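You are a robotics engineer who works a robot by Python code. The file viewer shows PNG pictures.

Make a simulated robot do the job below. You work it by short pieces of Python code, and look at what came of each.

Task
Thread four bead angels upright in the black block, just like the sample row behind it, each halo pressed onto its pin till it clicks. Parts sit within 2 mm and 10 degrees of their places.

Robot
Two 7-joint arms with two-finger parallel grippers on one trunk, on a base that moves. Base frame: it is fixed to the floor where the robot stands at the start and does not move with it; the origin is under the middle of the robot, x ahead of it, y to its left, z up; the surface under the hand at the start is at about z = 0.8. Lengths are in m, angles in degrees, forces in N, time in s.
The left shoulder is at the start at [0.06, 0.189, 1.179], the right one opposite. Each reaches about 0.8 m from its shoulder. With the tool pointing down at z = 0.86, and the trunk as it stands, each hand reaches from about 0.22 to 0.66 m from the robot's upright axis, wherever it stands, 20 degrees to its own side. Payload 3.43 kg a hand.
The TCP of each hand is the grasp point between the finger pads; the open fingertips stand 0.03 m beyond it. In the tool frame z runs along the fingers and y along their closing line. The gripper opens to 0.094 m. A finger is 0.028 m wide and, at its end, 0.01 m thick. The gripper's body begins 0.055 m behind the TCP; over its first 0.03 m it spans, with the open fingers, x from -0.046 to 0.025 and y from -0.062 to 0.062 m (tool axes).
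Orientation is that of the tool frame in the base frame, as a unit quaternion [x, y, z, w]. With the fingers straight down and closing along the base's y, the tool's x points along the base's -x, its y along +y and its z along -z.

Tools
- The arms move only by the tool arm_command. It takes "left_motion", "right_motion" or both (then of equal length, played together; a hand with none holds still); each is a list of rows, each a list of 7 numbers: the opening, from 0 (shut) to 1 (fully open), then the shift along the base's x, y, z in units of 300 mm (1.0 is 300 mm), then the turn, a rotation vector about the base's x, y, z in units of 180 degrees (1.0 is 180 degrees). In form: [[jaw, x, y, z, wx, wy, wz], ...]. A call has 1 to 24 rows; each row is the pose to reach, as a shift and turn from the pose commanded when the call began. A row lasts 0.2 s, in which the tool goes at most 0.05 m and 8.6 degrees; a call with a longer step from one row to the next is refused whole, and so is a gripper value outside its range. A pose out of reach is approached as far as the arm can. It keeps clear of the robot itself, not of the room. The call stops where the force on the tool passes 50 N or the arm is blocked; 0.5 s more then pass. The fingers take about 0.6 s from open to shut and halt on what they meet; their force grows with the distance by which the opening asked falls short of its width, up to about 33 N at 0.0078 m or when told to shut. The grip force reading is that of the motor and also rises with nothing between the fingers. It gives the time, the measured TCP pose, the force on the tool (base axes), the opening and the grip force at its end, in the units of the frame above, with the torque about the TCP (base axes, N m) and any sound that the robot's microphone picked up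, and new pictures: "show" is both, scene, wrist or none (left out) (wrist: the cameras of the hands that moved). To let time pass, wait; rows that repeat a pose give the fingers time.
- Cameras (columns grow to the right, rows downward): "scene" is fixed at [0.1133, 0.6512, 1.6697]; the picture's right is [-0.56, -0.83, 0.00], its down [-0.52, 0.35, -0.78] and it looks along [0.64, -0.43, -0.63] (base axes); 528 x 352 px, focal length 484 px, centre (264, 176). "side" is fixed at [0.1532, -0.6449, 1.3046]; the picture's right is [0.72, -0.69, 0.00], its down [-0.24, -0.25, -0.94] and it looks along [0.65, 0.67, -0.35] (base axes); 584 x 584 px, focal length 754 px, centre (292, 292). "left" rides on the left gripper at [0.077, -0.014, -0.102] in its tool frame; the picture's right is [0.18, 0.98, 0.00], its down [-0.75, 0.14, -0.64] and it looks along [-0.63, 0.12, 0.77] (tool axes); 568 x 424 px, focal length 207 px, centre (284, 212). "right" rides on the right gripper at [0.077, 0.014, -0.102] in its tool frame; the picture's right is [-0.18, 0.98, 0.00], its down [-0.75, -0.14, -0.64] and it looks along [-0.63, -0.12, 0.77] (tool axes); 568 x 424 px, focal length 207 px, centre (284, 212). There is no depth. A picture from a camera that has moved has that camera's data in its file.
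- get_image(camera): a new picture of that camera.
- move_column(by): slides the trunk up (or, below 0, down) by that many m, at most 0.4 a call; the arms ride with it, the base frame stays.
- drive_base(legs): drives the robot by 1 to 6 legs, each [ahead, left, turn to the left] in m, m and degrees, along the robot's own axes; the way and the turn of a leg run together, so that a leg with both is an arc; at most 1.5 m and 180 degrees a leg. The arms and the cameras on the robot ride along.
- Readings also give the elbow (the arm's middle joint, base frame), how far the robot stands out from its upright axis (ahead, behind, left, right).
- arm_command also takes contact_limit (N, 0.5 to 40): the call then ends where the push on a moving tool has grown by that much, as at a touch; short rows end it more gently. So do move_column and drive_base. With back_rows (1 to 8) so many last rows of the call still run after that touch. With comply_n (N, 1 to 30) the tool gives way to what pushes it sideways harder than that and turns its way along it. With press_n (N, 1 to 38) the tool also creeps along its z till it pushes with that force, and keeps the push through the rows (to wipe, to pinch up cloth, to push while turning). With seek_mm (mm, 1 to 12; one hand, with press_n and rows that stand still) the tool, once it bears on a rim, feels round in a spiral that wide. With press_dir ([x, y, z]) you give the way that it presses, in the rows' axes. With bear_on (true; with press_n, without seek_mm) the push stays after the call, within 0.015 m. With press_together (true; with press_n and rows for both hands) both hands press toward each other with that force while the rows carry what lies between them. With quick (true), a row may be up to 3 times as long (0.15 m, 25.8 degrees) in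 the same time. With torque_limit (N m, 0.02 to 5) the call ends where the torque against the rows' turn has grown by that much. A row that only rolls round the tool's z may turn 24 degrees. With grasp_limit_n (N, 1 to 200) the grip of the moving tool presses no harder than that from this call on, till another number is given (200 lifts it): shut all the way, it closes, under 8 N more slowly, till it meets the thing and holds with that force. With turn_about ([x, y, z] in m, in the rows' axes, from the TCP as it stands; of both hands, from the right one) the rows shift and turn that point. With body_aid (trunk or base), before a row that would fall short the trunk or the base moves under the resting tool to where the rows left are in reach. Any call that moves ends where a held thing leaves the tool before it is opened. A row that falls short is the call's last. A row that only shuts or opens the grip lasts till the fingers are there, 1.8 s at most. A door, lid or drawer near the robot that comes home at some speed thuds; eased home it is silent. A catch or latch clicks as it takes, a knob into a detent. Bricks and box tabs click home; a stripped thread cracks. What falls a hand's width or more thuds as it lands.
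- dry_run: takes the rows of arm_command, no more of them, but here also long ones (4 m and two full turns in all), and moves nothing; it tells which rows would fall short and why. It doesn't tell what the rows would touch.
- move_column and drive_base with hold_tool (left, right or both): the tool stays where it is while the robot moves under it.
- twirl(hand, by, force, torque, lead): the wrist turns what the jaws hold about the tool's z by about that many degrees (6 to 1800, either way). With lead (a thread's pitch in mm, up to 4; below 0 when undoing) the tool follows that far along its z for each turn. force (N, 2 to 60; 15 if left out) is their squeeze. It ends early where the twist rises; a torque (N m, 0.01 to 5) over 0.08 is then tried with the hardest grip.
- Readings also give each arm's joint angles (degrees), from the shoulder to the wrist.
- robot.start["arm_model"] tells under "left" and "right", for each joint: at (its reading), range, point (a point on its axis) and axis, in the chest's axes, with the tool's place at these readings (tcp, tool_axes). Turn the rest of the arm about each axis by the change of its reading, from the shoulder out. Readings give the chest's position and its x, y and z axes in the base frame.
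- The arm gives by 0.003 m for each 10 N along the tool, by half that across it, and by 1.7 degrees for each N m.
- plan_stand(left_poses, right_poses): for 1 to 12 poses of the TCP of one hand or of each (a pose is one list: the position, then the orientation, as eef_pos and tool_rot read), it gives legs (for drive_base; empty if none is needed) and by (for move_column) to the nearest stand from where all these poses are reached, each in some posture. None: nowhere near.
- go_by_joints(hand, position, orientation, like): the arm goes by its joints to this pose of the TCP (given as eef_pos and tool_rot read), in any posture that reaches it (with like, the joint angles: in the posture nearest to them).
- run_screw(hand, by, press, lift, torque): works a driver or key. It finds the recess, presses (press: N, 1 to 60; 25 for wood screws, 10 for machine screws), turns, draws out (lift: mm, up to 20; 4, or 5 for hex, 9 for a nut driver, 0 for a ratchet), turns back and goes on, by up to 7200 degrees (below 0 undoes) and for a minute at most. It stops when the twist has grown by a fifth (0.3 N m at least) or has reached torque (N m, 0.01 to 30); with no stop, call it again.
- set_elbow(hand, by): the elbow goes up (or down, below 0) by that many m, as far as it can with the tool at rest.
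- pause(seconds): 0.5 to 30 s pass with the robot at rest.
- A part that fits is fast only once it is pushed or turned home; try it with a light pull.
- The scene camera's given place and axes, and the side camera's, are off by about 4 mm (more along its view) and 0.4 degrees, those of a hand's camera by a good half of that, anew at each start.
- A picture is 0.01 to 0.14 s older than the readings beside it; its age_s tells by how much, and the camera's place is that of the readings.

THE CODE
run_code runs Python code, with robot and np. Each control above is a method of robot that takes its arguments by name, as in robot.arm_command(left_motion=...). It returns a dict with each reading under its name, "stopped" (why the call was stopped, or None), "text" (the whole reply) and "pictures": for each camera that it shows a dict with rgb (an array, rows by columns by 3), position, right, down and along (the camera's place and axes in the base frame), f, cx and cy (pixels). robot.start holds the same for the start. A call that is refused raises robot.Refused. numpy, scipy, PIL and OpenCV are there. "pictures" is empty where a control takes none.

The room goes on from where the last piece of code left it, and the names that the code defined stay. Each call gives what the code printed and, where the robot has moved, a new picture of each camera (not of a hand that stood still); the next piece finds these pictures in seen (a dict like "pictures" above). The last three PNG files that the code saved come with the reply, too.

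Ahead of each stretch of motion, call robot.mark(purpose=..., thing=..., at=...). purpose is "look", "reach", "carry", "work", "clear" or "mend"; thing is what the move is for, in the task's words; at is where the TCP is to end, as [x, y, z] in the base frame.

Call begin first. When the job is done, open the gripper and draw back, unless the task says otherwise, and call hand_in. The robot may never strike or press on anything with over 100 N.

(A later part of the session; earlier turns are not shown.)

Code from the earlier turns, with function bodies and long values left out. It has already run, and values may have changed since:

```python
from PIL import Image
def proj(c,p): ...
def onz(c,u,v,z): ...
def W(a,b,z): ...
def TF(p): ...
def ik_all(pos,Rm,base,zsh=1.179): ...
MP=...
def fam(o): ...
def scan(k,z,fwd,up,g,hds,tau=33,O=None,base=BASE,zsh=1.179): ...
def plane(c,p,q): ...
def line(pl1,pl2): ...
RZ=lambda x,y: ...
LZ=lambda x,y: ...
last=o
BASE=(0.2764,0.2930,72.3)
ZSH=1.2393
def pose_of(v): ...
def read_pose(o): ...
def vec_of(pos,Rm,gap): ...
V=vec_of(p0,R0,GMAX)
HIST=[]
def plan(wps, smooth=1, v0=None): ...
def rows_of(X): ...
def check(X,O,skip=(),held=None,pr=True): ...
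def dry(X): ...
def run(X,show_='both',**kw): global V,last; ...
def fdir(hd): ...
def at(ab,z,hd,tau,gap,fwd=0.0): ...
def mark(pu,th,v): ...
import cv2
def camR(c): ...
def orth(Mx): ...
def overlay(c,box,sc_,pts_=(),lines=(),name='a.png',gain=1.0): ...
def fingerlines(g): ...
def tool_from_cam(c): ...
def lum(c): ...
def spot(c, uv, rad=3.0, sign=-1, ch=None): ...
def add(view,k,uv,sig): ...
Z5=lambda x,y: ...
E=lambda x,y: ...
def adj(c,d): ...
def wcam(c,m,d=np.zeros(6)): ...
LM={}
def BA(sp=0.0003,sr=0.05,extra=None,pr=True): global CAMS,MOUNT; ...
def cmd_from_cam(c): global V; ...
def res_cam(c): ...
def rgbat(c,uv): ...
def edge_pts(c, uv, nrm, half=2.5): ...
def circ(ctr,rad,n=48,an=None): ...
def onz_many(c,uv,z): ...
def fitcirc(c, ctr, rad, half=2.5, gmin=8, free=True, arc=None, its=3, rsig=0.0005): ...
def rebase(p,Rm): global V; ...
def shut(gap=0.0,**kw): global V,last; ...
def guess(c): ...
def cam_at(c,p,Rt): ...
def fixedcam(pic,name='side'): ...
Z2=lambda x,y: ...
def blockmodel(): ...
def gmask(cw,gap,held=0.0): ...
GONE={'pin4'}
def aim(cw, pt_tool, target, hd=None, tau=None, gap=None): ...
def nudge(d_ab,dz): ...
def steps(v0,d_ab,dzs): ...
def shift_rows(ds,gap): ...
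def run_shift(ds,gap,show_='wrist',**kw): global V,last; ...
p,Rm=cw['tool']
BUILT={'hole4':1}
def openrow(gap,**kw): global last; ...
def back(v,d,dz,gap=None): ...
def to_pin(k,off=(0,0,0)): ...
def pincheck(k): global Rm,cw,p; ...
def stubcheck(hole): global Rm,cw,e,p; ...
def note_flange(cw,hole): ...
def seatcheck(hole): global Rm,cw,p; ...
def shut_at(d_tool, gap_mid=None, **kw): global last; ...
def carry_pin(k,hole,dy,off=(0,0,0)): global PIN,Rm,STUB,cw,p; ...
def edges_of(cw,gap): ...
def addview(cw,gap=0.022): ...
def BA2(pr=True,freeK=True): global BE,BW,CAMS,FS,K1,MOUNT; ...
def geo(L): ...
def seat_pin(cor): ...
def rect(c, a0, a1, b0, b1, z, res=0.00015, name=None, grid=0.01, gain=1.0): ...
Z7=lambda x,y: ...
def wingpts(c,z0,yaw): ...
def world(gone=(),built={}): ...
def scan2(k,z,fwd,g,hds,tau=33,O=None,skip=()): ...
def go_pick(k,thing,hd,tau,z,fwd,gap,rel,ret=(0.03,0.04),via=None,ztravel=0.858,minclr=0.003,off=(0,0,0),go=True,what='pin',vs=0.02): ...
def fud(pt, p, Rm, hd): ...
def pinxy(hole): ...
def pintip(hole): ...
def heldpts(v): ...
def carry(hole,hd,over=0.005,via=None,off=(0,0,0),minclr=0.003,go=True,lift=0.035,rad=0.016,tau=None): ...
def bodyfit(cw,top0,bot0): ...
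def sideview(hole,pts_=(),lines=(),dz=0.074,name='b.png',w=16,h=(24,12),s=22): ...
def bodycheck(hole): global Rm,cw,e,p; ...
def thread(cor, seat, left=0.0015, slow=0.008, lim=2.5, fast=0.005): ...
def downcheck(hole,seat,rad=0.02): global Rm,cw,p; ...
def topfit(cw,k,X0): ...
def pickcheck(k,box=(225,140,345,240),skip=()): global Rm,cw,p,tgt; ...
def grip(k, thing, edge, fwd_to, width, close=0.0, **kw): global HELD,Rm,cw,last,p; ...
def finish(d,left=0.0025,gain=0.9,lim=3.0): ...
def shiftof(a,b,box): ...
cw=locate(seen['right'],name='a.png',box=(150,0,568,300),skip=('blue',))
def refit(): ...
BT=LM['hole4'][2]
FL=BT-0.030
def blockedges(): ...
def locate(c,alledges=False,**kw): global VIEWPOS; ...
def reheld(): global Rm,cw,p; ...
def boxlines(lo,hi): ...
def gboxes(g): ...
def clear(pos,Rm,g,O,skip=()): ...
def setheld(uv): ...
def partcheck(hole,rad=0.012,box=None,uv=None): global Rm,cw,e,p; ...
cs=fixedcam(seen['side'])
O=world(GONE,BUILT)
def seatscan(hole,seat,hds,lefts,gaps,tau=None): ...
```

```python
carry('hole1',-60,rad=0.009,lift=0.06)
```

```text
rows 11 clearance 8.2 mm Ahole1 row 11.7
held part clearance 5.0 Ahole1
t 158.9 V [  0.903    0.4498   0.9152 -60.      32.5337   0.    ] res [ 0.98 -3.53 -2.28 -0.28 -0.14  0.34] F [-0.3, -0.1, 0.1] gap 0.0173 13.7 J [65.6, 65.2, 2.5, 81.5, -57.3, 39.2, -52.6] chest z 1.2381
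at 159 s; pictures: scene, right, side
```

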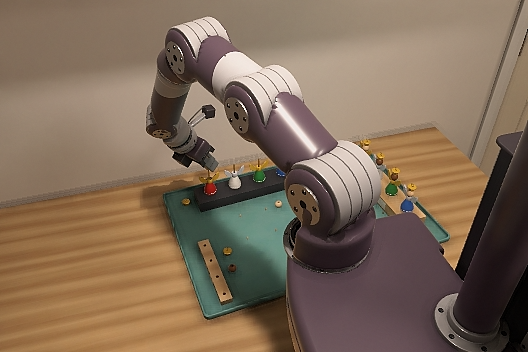

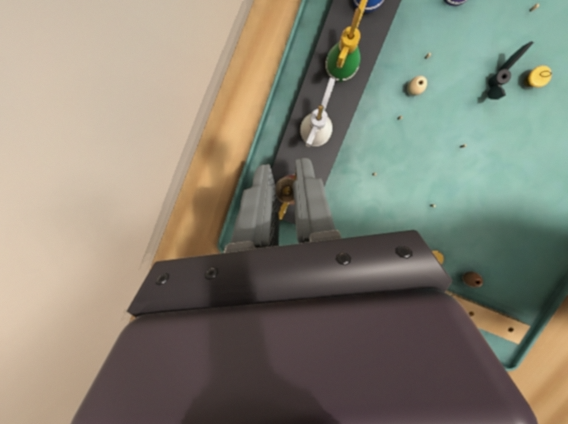

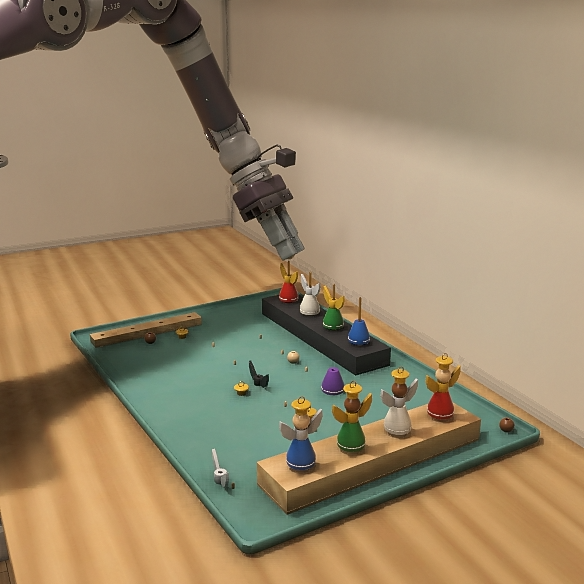

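```python
partcheck('hole1',rad=0.009)
```

```text
located: vs readings [-0.1  1.3  0.6] [ 0.13 -0.06  0.04] vs cmd [ 0.17 -0.16 -1.97] [-0.06 -0.18  0.37]
   [('headL2', [-0.1, 0.1]), ('headD1', [0.1, -0.2]), ('black', [0.1, 0.1]), ('halo2', [-0.0, 0.1])] edges [(43, 0.07), (46, 0.04)]
top px fit [286.63 190.78] used [286.51 191.65] bottom - tip [ 0.2  -0.15  3.04]
at 159 s; pictures: c.png, a.png, b.png
```

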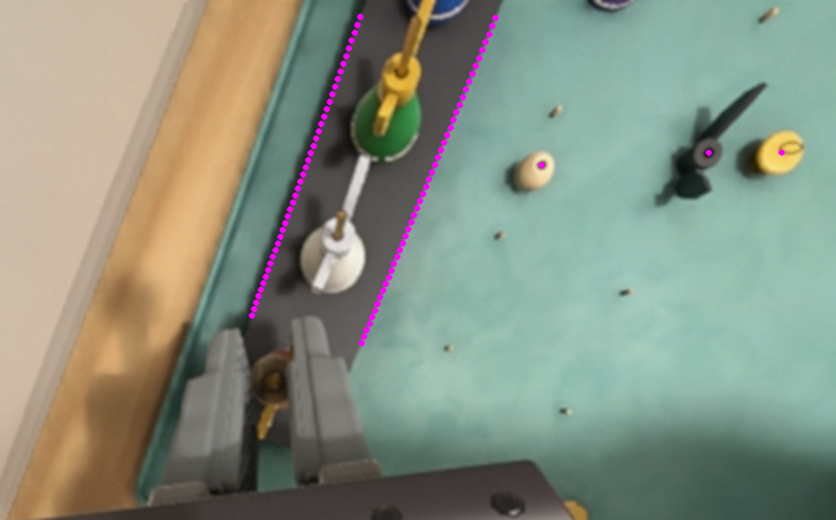

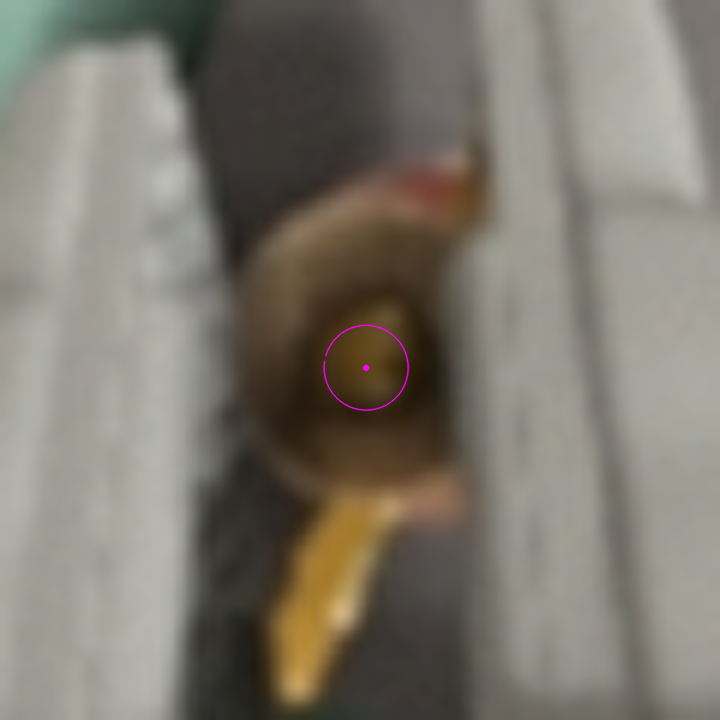

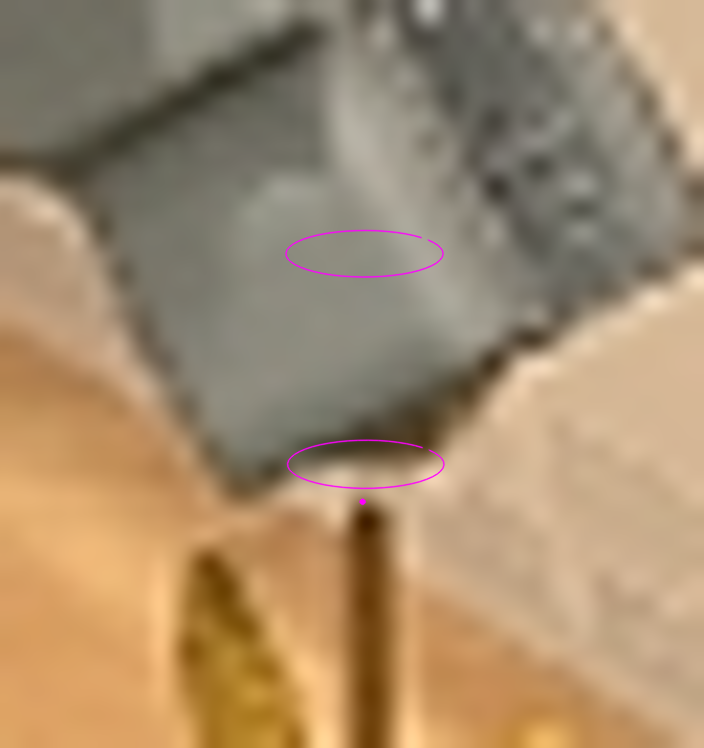

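```python
def sil(c,ctr,rad=0.009,n=48,an=None):
    d=ctr-c['position'];L_=np.linalg.norm(d);d=d/L_;e1=np.cross(d,c['down']);e1/=np.linalg.norm(e1);e2=np.cross(d,e1)
    an=np.linspace(0,2*np.pi,n+1) if an is None else an
    return proj(c,ctr-d*rad*rad/L_+rad*np.sqrt(1-(rad/L_)**2)*(np.cos(an)[:,None]*e1+np.sin(an)[:,None]*e2))
def headview(cws,name='a.png',sc=9):
    ims_=[]
    for c_ in cws:
        p_,R_=c_['tool'];top=p_+R_@HELD['top'];bot=p_+R_@HELD['bot'];ctr=(top+bot)/2
        ims_.append(overlay(c_,(262,165,312,215),sc,pts_=[proj(c_,top)],lines=[sil(c_,ctr),proj(c_,circ(top,0.0025))],name=None,gain=1.5))
    Image.fromarray(np.hstack(ims_)).save(name)
headview([HELD['pic'],cw],sc=12)
print(proj(cw,pintip('hole1')),proj(cw,p+Rm@HELD['bot']),proj(cw,p+Rm@HELD['top']))
```

```text
[288.65868842 191.06090887] [288.21340136 190.906876  ] [286.50574345 191.6543555 ]
at 159 s; pictures: a.png
```

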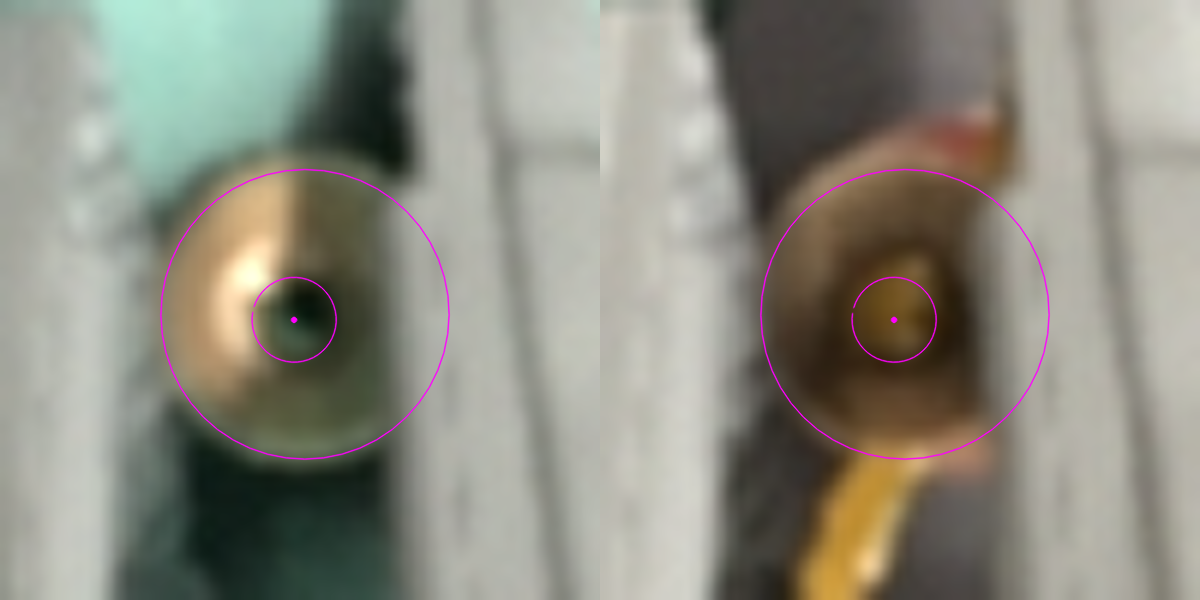

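```python
top0=p+Rm@HELD['top'];top=onz(cw,286.6,190.4,top0[2]);HELD['top']=HELD['top']+(top-top0)@Rm;HELD['bot']=HELD['bot']+(top-top0)@Rm;HELD['uv']=np.array([286.6,190.4])
e=TF(p+Rm@HELD['bot']-pintip('hole1'));print(e*1000)
thread([-e[0]*0.9,-e[1]*0.7],0.0476,left=0.003)
d=downcheck('hole1',0.0476,0.009);headview([cw],sc=12)
```

```text
[ 0.46137437 -0.99965917  3.03839612]
11 rows, down 26.4
t 161.6 V [  0.9028   0.4503   0.8867 -59.6284  32.6815   0.    ] F [-0.2, -0.1, 0.9] M [-0.01, 0.0, -0.02] gap 0.0173 13.2 J [65.6, 68.7, 3.2, 78.8, -58.8, 38.4, -50.5]
located: vs readings [ 0.3  1.4 -0.6] [ 0.07 -0.06  0.02] vs cmd [-0.2  -0.61  0.9 ] [-0.08 -0.01 -0.01]
   [('headL2', [-0.1, 0.1]), ('headD1', [0.1, -0.2]), ('black', [0.1, 0.0])] edges [(39, 0.02), (42, 0.04)]
bottom - seat [-0.15 -0.91  3.91]
at 162 s; pictures: scene, right, side, a.png
```

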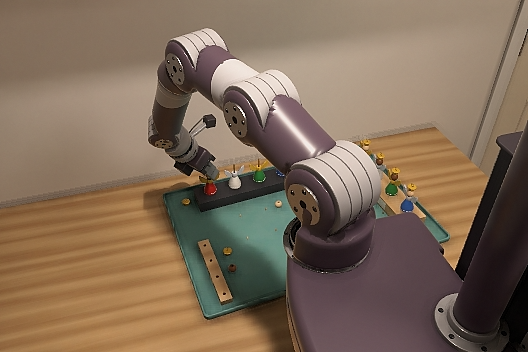

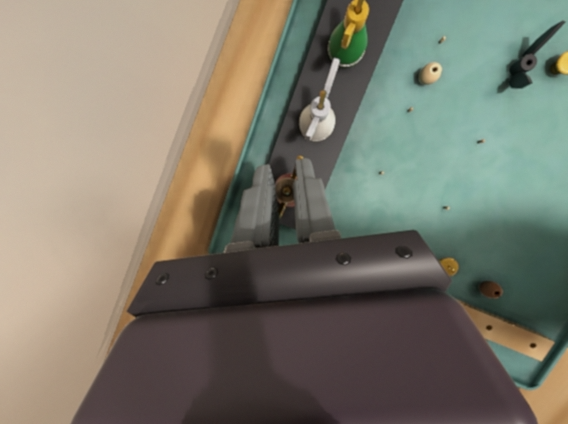

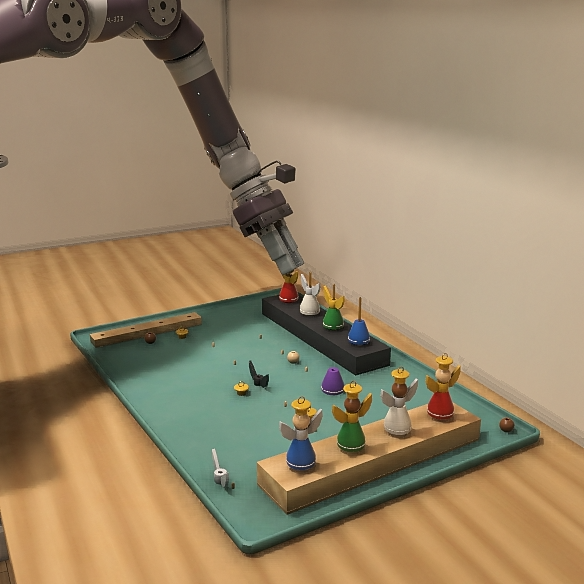

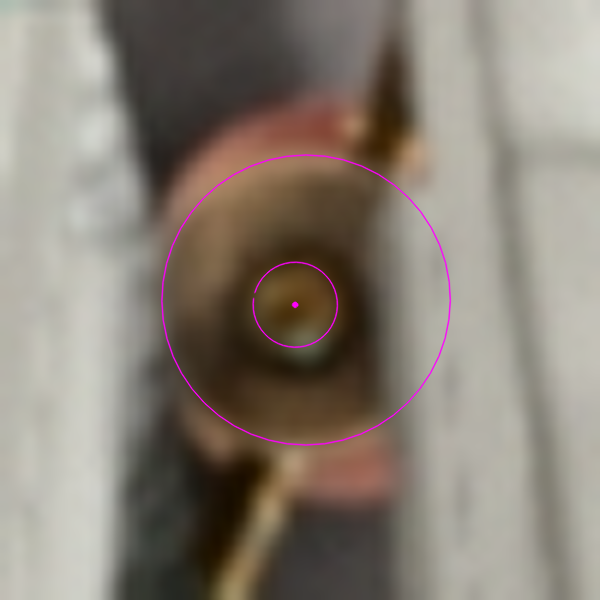

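```python
BUILT['hole1']=4
O=world(GONE,BUILT)
scan2('headD1',FL+0.002,0.0015,0.028,[-55,-60,-65,-70,-75,-85],O=O)
via=[np.array([0.83,0.462,0.915,-62,33,0.027])]
X=plan([(back(np.r_[V[:5],0.026],0.008,0.026),0.025)],v0=np.r_[V[:5],0.026])
Ot=world(GONE,{**BUILT,'hole1':3})
for ret in ((0.0,0.03),(0.008,0.026),(0.016,0.026)):
    X=plan([(back(np.r_[V[:5],0.026],*ret),0.025)],v0=np.r_[V[:5],0.026]);g0=V[5];V[5]=0.026;check(X,Ot);check(X,O);V[5]=g0
```

```text
headD1 gap 0.028
   -55: ik 14/14 d=0.349 clr 3.8 rack [ 43.  44.  60.  82. -92.  33.  11.]
   -60: ik 14/14 d=0.356 clr 4.8 rack [ 43.  44.  60.  80. -84.  32.   7.]
   -65: ik 14/14 d=0.364 clr 6.1 rack [ 44.  44.  60.  78. -77.  32.   4.]
   -70: ik 14/14 d=0.372 clr 7.4 rack [ 44.  45.  60.  76. -69.  33.  -0.]
   -75: ik 14/14 d=0.379 clr 8.3 rack [ 45.  45.  60.  73. -62.  34.  -3.]
   -85: ik 14/14 d=0.393 clr 9.3 rack [ 47.  45.  61.  68. -50.  37.  -8.]
rows 4 clearance 5.8 mm Ahole1 row 0.0
rows 4 clearance 3.3 mm Ahole1 row 0.0
rows 4 clearance 5.8 mm Ahole1 row 0.0
rows 4 clearance 3.3 mm Ahole1 row 0.3
rows 4 clearance 5.8 mm Ahole1 row 0.0
rows 4 clearance 3.3 mm Ahole1 row 0.3
at 162 s; pictures: none, as the robot has not moved
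```

```python
via=[np.array([0.83,0.466,0.915,-64,33,0.027])]
go_pick('headD1','dark head',-72,33,FL+0.007,0.0015,0.028,0.026,ret=(0.010,0.028),via=via,ztravel=0.865,what='light head',minclr=0.003)
```

```text
rows 13 clearance 3.3 mm Ahole1 row 0.0
open: gap 0.0258 [0.4, -0.1, -0.1] None []
t 165.0 V [ 6.602e-01  4.706e-01  8.101e-01 -7.200e+01  3.300e+01  2.800e-02] res [ 3.16 -1.79  1.54 -0.3  -0.16 -0.12] F [-0.4, -0.1, 0.2] gap 0.0271 0.1 J [45.0, 61.1, 26.4, 100.5, -80.2, 31.1, 14.6] chest z 1.2382
at 165 s; pictures: scene, right, side
```

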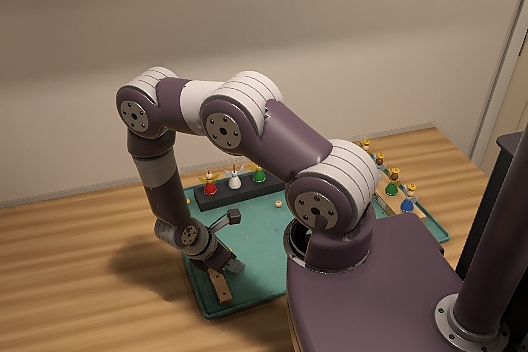

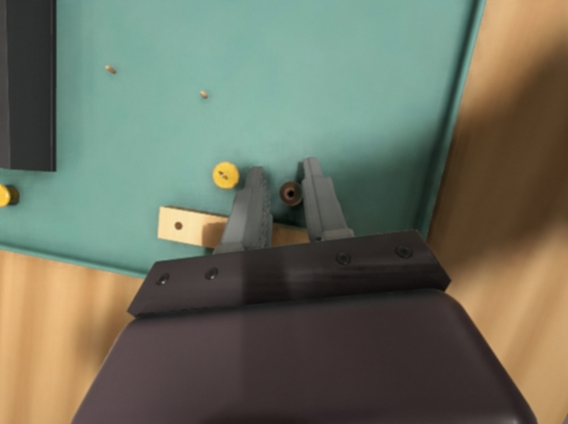

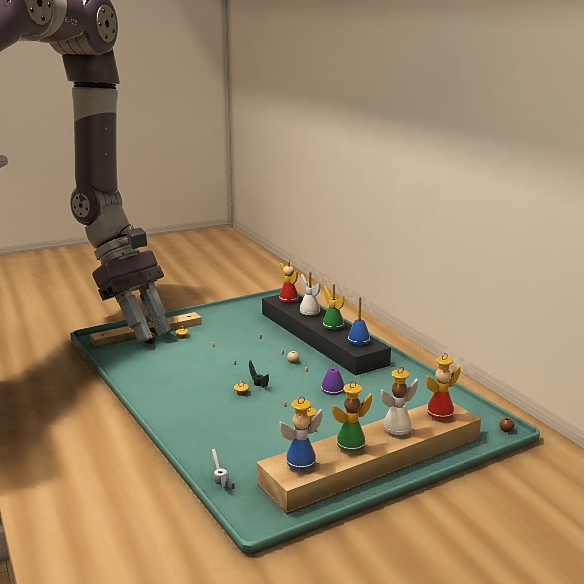

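```python
pickcheck('headD1',box=(240,145,335,235))
cs=fixedcam(seen['side']);overlay(cs,(265,250,395,380),7,name='b.png',gain=1.2)
```

```text
located: vs readings [0. 0. 0.] [0. 0. 0.] vs cmd [1.62 0.35 0.88] [-0.21 -0.19 -0.09]
   [] edges []
headD1 seen - map [-0.43  0.62  0.  ] ahead, across, up [0.61 2.34 9.15] edge over floor 7.9
at 165 s; pictures: a.png, b.png
```

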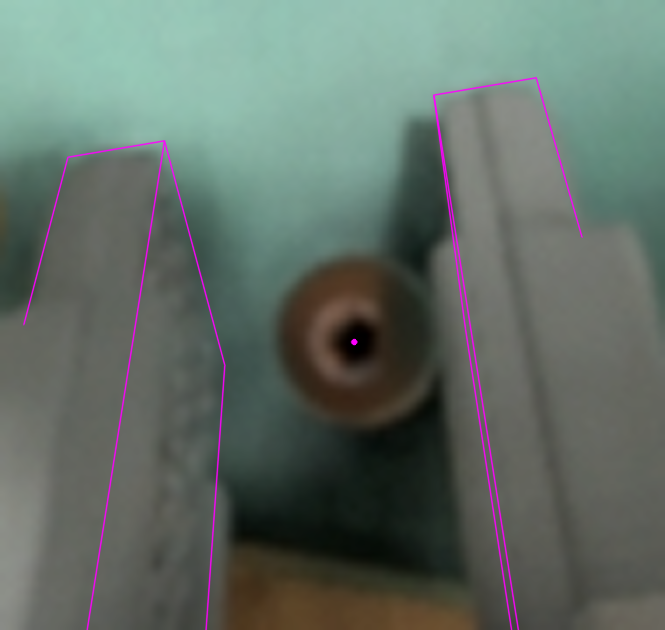

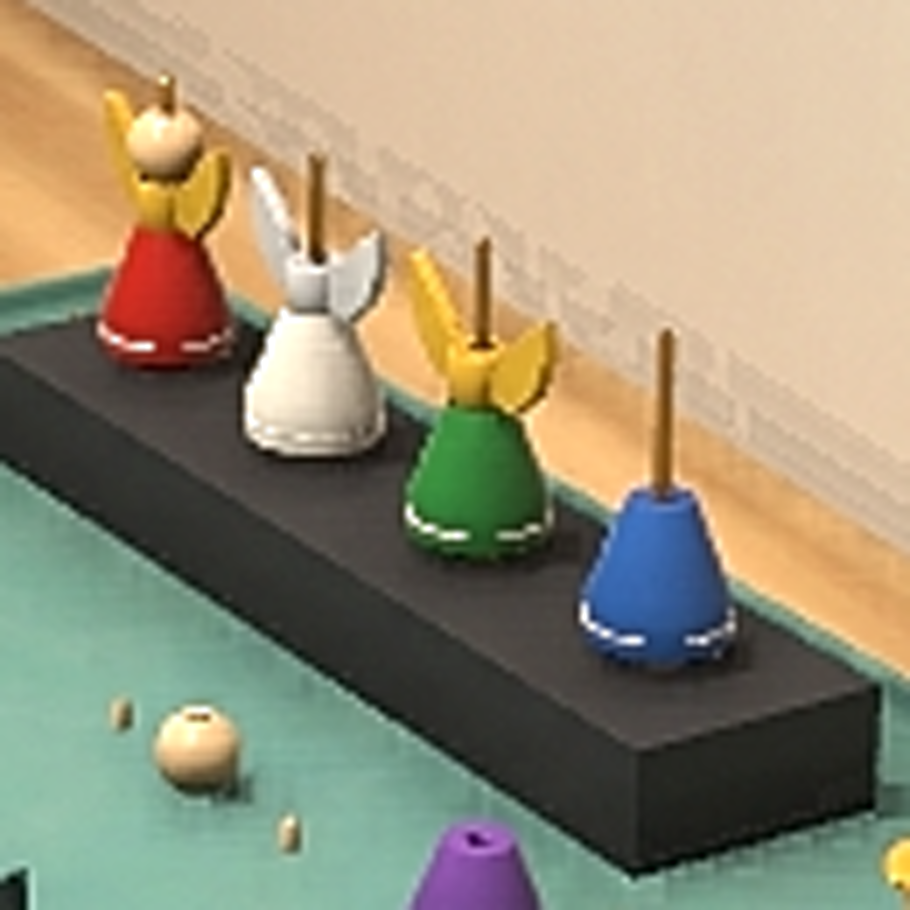

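```python
grip('headD1','dark head',0.0027,0.0012,0.018,grasp_limit_n=14)
headview([cw],sc=12)
```

```text
shut: gap 0.0175 force 13.1 [1.1, 0.2, 2.5] None
located: vs readings [1.2 0.4 0.4] [ 0.   -0.01  0.01] vs cmd [-0.59 -0.42  0.3 ] [-0.27 -0.04 -0.4 ]
   [('halo1', [-0.0, 0.0])] edges []
held: top px [287.   193.48] moved [-0.73 -0.58  0.  ] ahead, across, up [ 1.31  0.17 14.03] edge over floor 3.0
at 167 s; pictures: scene, right, side, a.png
```

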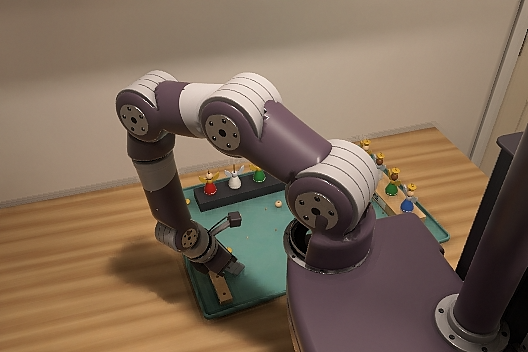

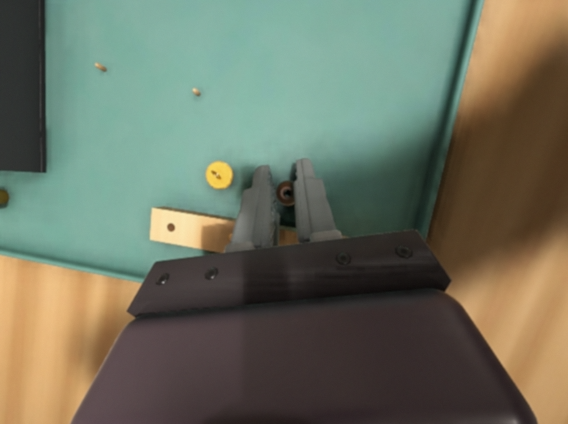

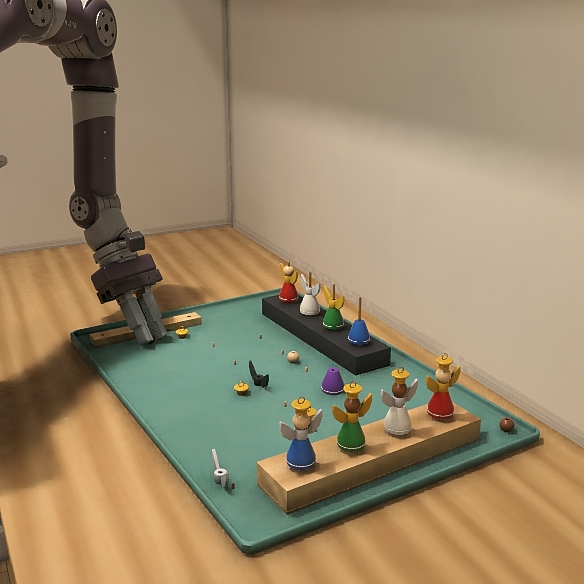

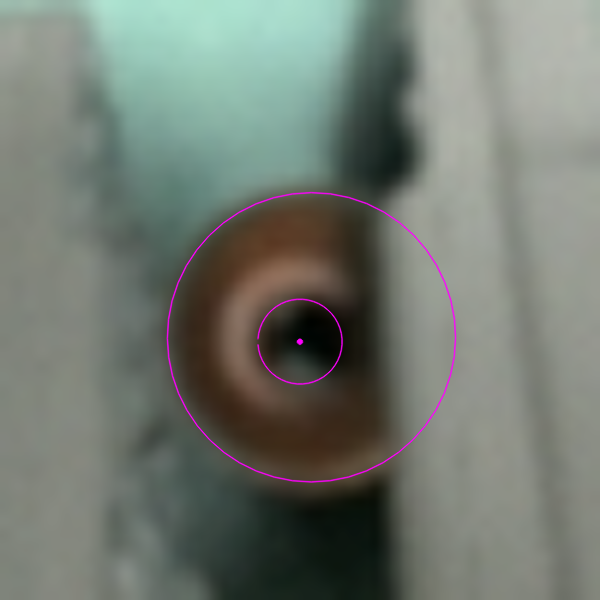

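```python
O=world(GONE,BUILT)
def seatscan(hole,seat,hds,lefts,gaps,tau=None):
    for hd in hds:
        out=[]
        for lf in lefts:
            v=aim(cw,HELD['bot'],np.array([*pinxy(hole)[:2],BT+seat+lf]),hd,V[4] if tau is None else tau);pos,Rm_=pose_of(v)
            out.append(' '.join('%.1f(%s)'%(c_[0]*1000,c_[1][-1]) for c_ in [clear(pos,Rm_,g,O) for g in gaps]))
        o_,d=ik_all(pos,Rm_,BASE,ZSH);o2=fam(o_)
        print(hd,'ik',len(o2),'d %.3f'%d,out,np.round(o2[len(o2)//2]) if len(o2) else '')
seatscan('hole2',0.0476,[-45,-50,-55,-60,-65,-70,-75],[0.002,0.005,0.008],[0.018,0.026])
```

```text
-45 ik 15 d 0.452 ['1.4(2) 1.0(2)', '3.6(2) 3.5(2)', '6.1(2) 6.0(2)'] [ 75.  38.  63.  45. -66.  30. -67.]
-50 ik 15 d 0.460 ['1.9(2) 1.9(2)', '4.4(2) 4.4(2)', '6.9(2) 6.9(2)'] [ 74.  40.  63.  41. -61.  34. -68.]
-55 ik 14 d 0.469 ['2.8(2) 2.8(2)', '5.3(2) 5.3(2)', '7.2(2) 7.8(2)'] [ 74.  43.  57.  44. -58.  36. -65.]
-60 ik 14 d 0.478 ['3.6(2) 3.6(2)', '6.1(2) 6.1(2)', '7.2(2) 8.6(2)'] [ 73.  45.  56.  41. -54.  40. -65.]
-65 ik 12 d 0.488 ['4.2(2) 4.3(2)', '6.7(2) 6.8(2)', '7.2(2) 9.3(2)'] [ 73.  49.  49.  44. -52.  43. -62.]
-70 ik 10 d 0.498 ['4.8(2) 5.4(2)', '7.2(2) 7.7(2)', '7.2(2) 10.1(2)'] [ 73.  55.  36.  53. -52.  44. -57.]
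-75 ik 8 d 0.508 ['4.9(2) 7.1(2)', '7.2(2) 9.1(2)', '7.2(2) 11.2(2)'] [ 72.  61.  25.  58. -50.  47. -54.]
at 167 s; pictures: none, as the robot has not moved
```

```python
carry('hole2',-63,rad=0.009,lift=0.05,over=0.006)
```

```text
rows 14 clearance 9.0 mm Ahole2 row 14.7
held part clearance 6.0 Ahole2
t 169.8 V [  0.9047   0.3805   0.9161 -63.      33.5287   0.    ] res [ 1.09 -1.66 -0.92  0.09  0.17 -0.08] F [-0.1, -0.1, -0.2] gap 0.0175 12.9 J [73.2, 63.7, 3.0, 84.4, -62.4, 36.8, -51.1] chest z 1.2382
at 170 s; pictures: scene, right, side
```

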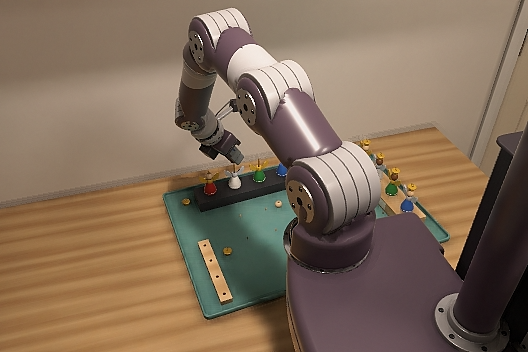

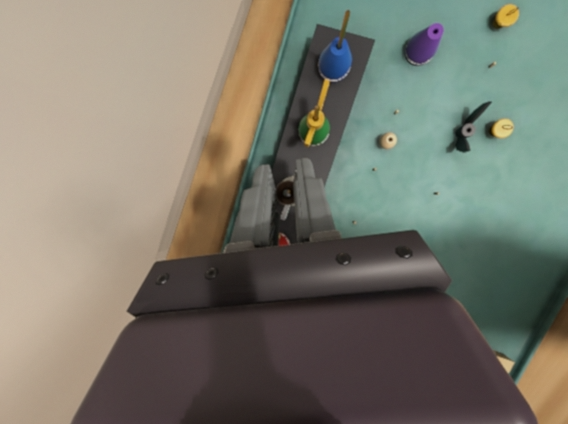

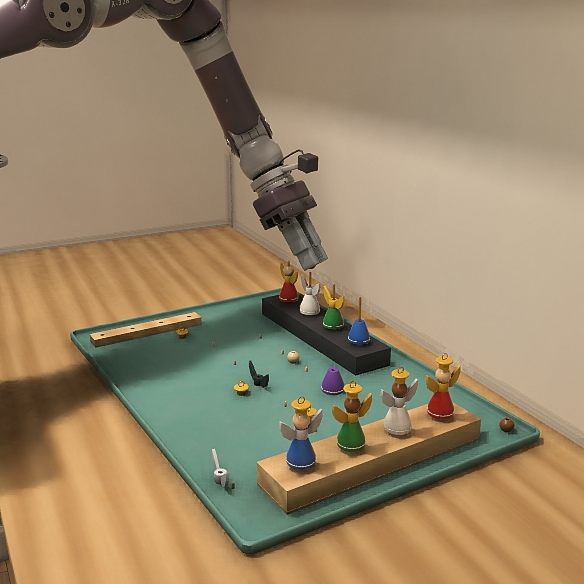

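```python
partcheck('hole2',rad=0.009);headview([HELD['pic'],cw],sc=12)
```

```text
located: vs readings [0.  0.6 0.5] [ 0.07 -0.08  0.07] vs cmd [ 0.37  1.04 -0.71] [ 0.26  0.07 -0.02]
   [('purple', [-0.1, 0.0]), ('headL2', [-0.0, -0.1]), ('black', [0.1, -0.0]), ('halo2', [-0.0, 0.1])] edges [(35, -0.01), (15, 0.01), (35, 0.06)]
top px fit [286.91 193.11] used [287.   193.48] bottom - tip [0.37 1.05 5.29]
at 170 s; pictures: c.png, b.png, a.png
```

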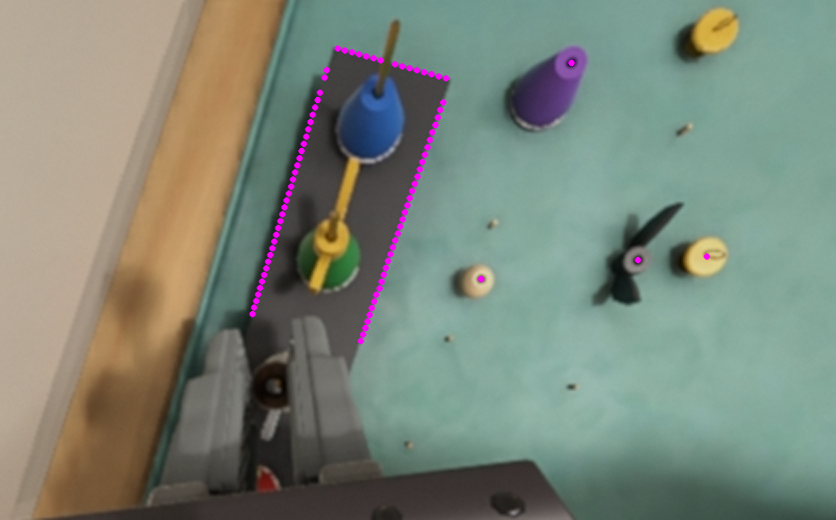

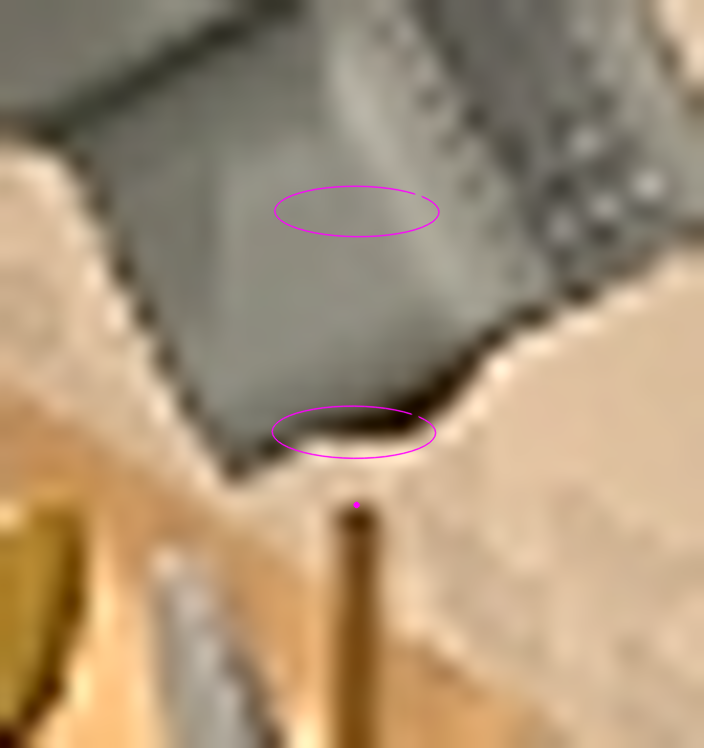

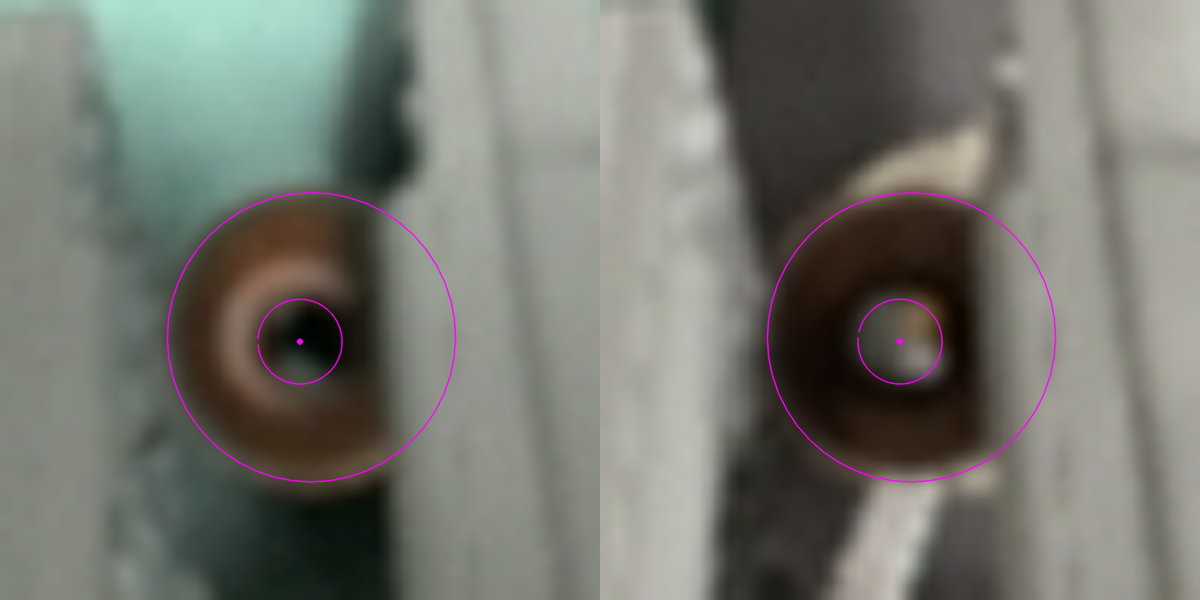

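```python
def adj(uv,hole):
    global e
    top0=p+Rm@HELD['top'];top=onz(cw,*uv,top0[2]);HELD['top']=HELD['top']+(top-top0)@Rm;HELD['bot']=HELD['bot']+(top-top0)@Rm;HELD['uv']=np.array(uv,float)
    e=TF(p+Rm@HELD['bot']-pintip(hole));print('bottom - tip',np.round(e*1000,2))
adj((287.1,192.9),'hole2')
thread([-e[0]*0.9,-e[1]*0.7],0.0476,left=0.0025)
d=downcheck('hole2',0.0476,0.009);headview([cw],sc=12)
```

```text
bottom - tip [0.43 0.64 5.29]
12 rows, down 29.2
t 172.7 V [  0.9047   0.3811   0.8862 -63.0225  33.2652   0.    ] F [0.0, 0.1, 1.3] M [0.0, 0.01, -0.04] gap 0.0175 12.8 J [73.4, 67.7, 4.1, 81.2, -64.9, 35.9, -48.2]
located: vs readings [-0.1  0.8 -0.1] [ 0.07 -0.14  0.05] vs cmd [ 0.07 -0.96 -0.59] [-0.01 -0.07  0.01]
   [('purple', [-0.0, -0.1]), ('headL2', [0.1, -0.1]), ('black', [0.2, 0.0]), ('halo2', [-0.2, 0.1])] edges [(37, 0.01), (7, -0.03), (36, 0.02)]
bottom - seat [ 0.12 -0.77  1.91]
at 173 s; pictures: scene, right, side, a.png
```

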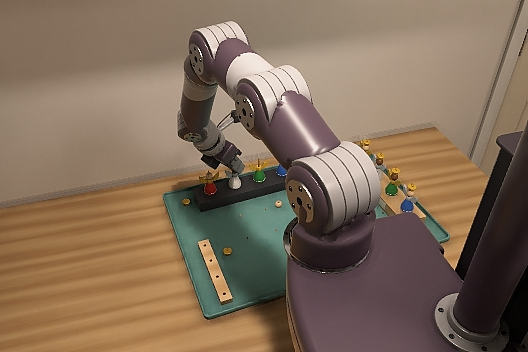

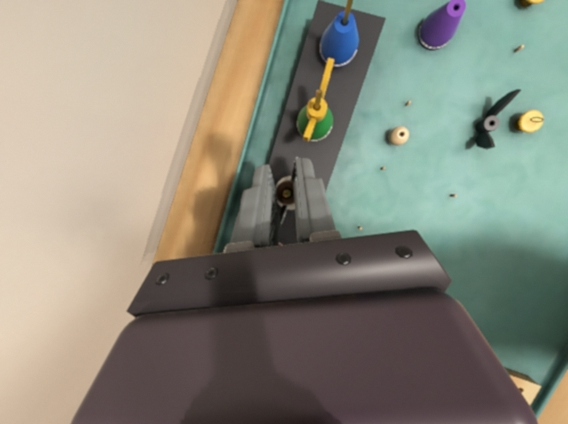

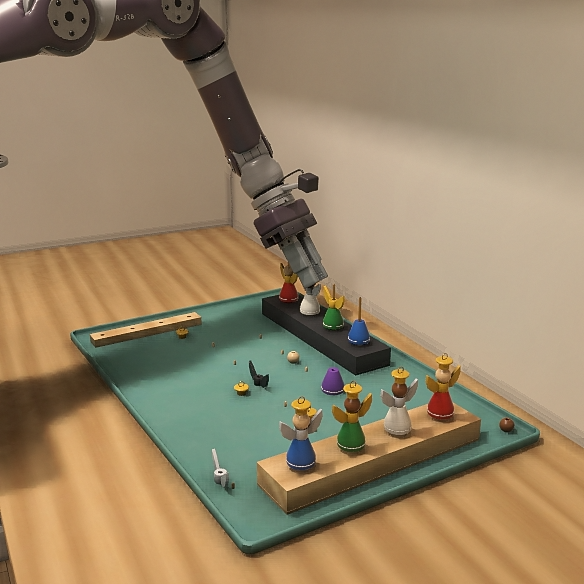

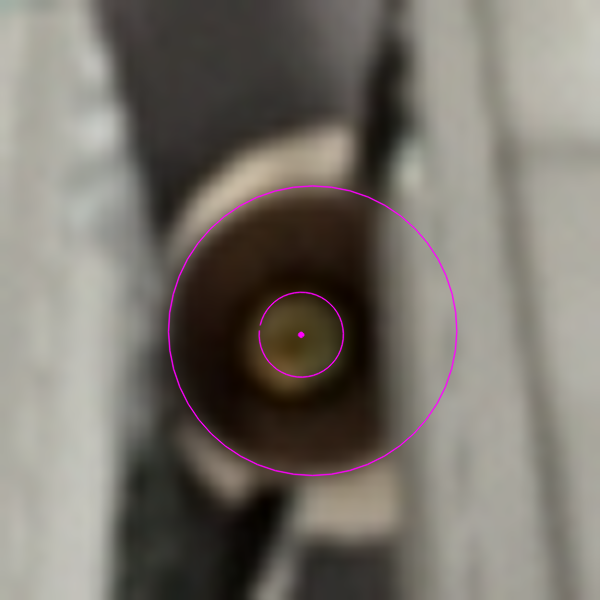

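```python
BUILT['hole2']=4
O=world(GONE,BUILT)
for tau,fwd in((8,0.011),(15,0.009)):
    print('lean',tau)
    scan2('halo4',FL+0.003,fwd,0.031,[-70,-80,-85,-90,-95,-100],tau=tau,O=O)
    scan2('halo1',FL+0.003,fwd,0.031,[-60,-70,-80,-90],tau=tau,O=O)
cs=fixedcam(seen['side'])
ims_=[]
for k in('halo2','halo1'):
    u,v=proj(cs,LM[k]).astype(int);ims_.append(overlay(cs,(u-14,v-14,u+14,v+14),16,name=None,gain=1.2))
u,v=proj(cs,W(*MP['samp0'],BT+0.072)).astype(int);ims_.append(overlay(cs,(u-14,v-14,u+14,v+14),16,name=None,gain=1.2))
u,v=proj(cs,W(*MP['samp3'],BT+0.072)).astype(int);ims_.append(overlay(cs,(u-14,v-14,u+14,v+14),16,name=None,gain=1.2))
Image.fromarray(np.vstack([np.hstack(ims_[:2]),np.hstack(ims_[2:])])).save('a.png')
```

```text
lean 8
halo4 gap 0.031
   -70: ik 5/8 d=0.566 clr 3.4 blockside [ 68.  82.  20.  30. -11.  48. -86.]
   -80: ik 3/8 d=0.571 clr 6.9 blockside [ 68.  85.  13.  34. -10.  49. -76.]
   -85: ik 3/9 d=0.573 clr 8.9 blockside [ 68.  93.  -5.  46. -11.  48. -71.]
   -90: ik 1/7 d=0.575 clr 11.1 blockside [ 68.  90.   3.  39. -10.  51. -67.]
   -95: ik 2/9 d=0.578 clr 9.1 blockside [ 69. 100. -16.  48. -10.  51. -62.]
   -100: ik 0/8 d=0.580 clr 6.9 blockside 
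halo1 gap 0.031
   -60: ik 14/14 d=0.373 clr 7.6 rack [ 66.  39.  59.  75. -61.   9. -41.]
   -70: ik 13/13 d=0.377 clr 10.5 rack [ 66.  38.  62.  72. -46.  11. -46.]
   -80: ik 14/14 d=0.382 clr 14.2 rack [ 66.  40.  59.  73. -41.  12. -41.]
   -90: ik 14/14 d=0.386 clr 18.4 rack [ 67.  39.  62.  69. -31.  15. -41.]
lean 15
halo4 gap 0.031
   -70: ik 4/8 d=0.566 clr 2.3 blockside [ 65.  84.  15.  35. -20.  48. -76.]
   -80: ik 0/7 d=0.575 clr 5.6 blockside 
   -85: ik 0/7 d=0.580 clr 7.6 blockside 
   -90: ik 0/9 d=0.584 clr 9.7 blockside 
   -95: ik 0/8 d=0.589 clr 7.7 blockside 
   -100: ik 0/8 d=0.593 clr 5.6 blockside 
halo1 gap 0.031
   -60: ik 13/13 d=0.371 clr 7.9 rack [ 62.  38.  62.  73. -74.  15. -23.]
   -70: ik 13/13 d=0.380 clr 10.8 rack [ 62.  39.  62.  71. -60.  17. -28.]
   -80: ik 14/14 d=0.388 clr 14.4 rack [ 62.  39.  62.  68. -48.  20. -30.]
   -90: ik 14/14 d=0.396 clr 18.1 rack [ 62.  40.  63.  65. -39.  22. -30.]
at 173 s; pictures: a.png
```

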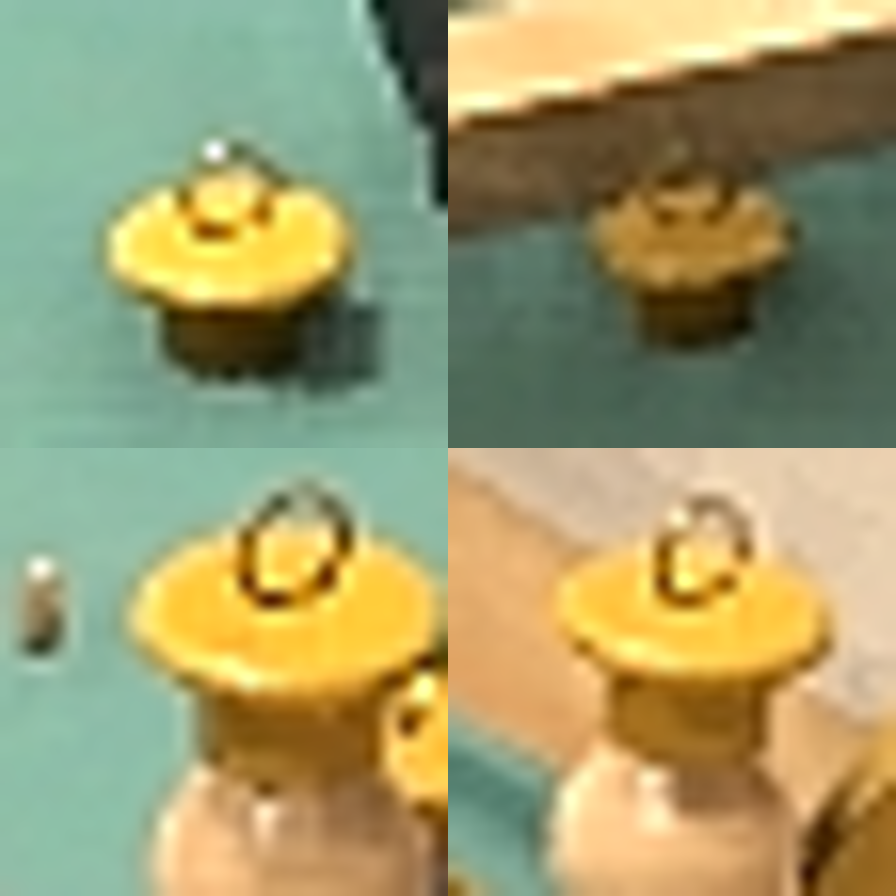

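```python
import io,contextlib
def quiet(f,*a,**k):
    with contextlib.redirect_stdout(io.StringIO()): return f(*a,**k)
print(len(HIST))
cands={k:[] for k in('halo1','halo2','halo3','halo4')}
for i,h in enumerate(HIST):
    if 'right' not in h['pics']: continue
    c=h['pics']['right']
    for k in cands:
        X=LM[k];d=(X-c['position'])@c['along'];uv=proj(c,X)
        if d>0.05 and 15<uv[0]<553 and 15<uv[1]<(225 if 120<uv[0]<460 else 400) and not(225<uv[0]<345 and uv[1]>150): cands[k].append((np.linalg.norm(X-c['position']),i,np.round(uv)))
rows_=[]
for k in cands:
    cands[k].sort(key=lambda x:x[0]);print(k,[(round(a,3),i) for a,i,_ in cands[k][:6]])
    r_=[]
    for d,i,uv in cands[k][:5]:
        u,v=uv.astype(int);im=np.pad(HIST[i]['pics']['right']['rgb'],((30,30),(30,30),(0,0)))[v+30-24:v+30+24,u+30-24:u+30+24];r_.append(cv2.resize(im,None,fx=5,fy=5,interpolation=cv2.INTER_CUBIC))
    while len(r_)<5:r_.append(np.zeros_like(r_[0]))
    rows_.append(np.hstack(r_))
Image.fromarray(np.vstack(rows_)).save('a.png')
```

```text
28
halo1 [(np.float64(0.169), 26), (np.float64(0.182), 8), (np.float64(0.184), 6), (np.float64(0.19), 22), (np.float64(0.196), 4), (np.float64(0.219), 1)]
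halo2 [(np.float64(0.22), 10), (np.float64(0.227), 12), (np.float64(0.282), 3), (np.float64(0.287), 5), (np.float64(0.32), 21), (np.float64(0.345), 13)]
halo3 [(np.float64(0.172), 14), (np.float64(0.272), 3), (np.float64(0.281), 2), (np.float64(0.303), 5), (np.float64(0.313), 19), (np.float64(0.342), 15)]
halo4 [(np.float64(0.254), 8), (np.float64(0.262), 24), (np.float64(0.294), 6), (np.float64(0.334), 4), (np.float64(0.433), 0)]
at 173 s; pictures: a.png
```

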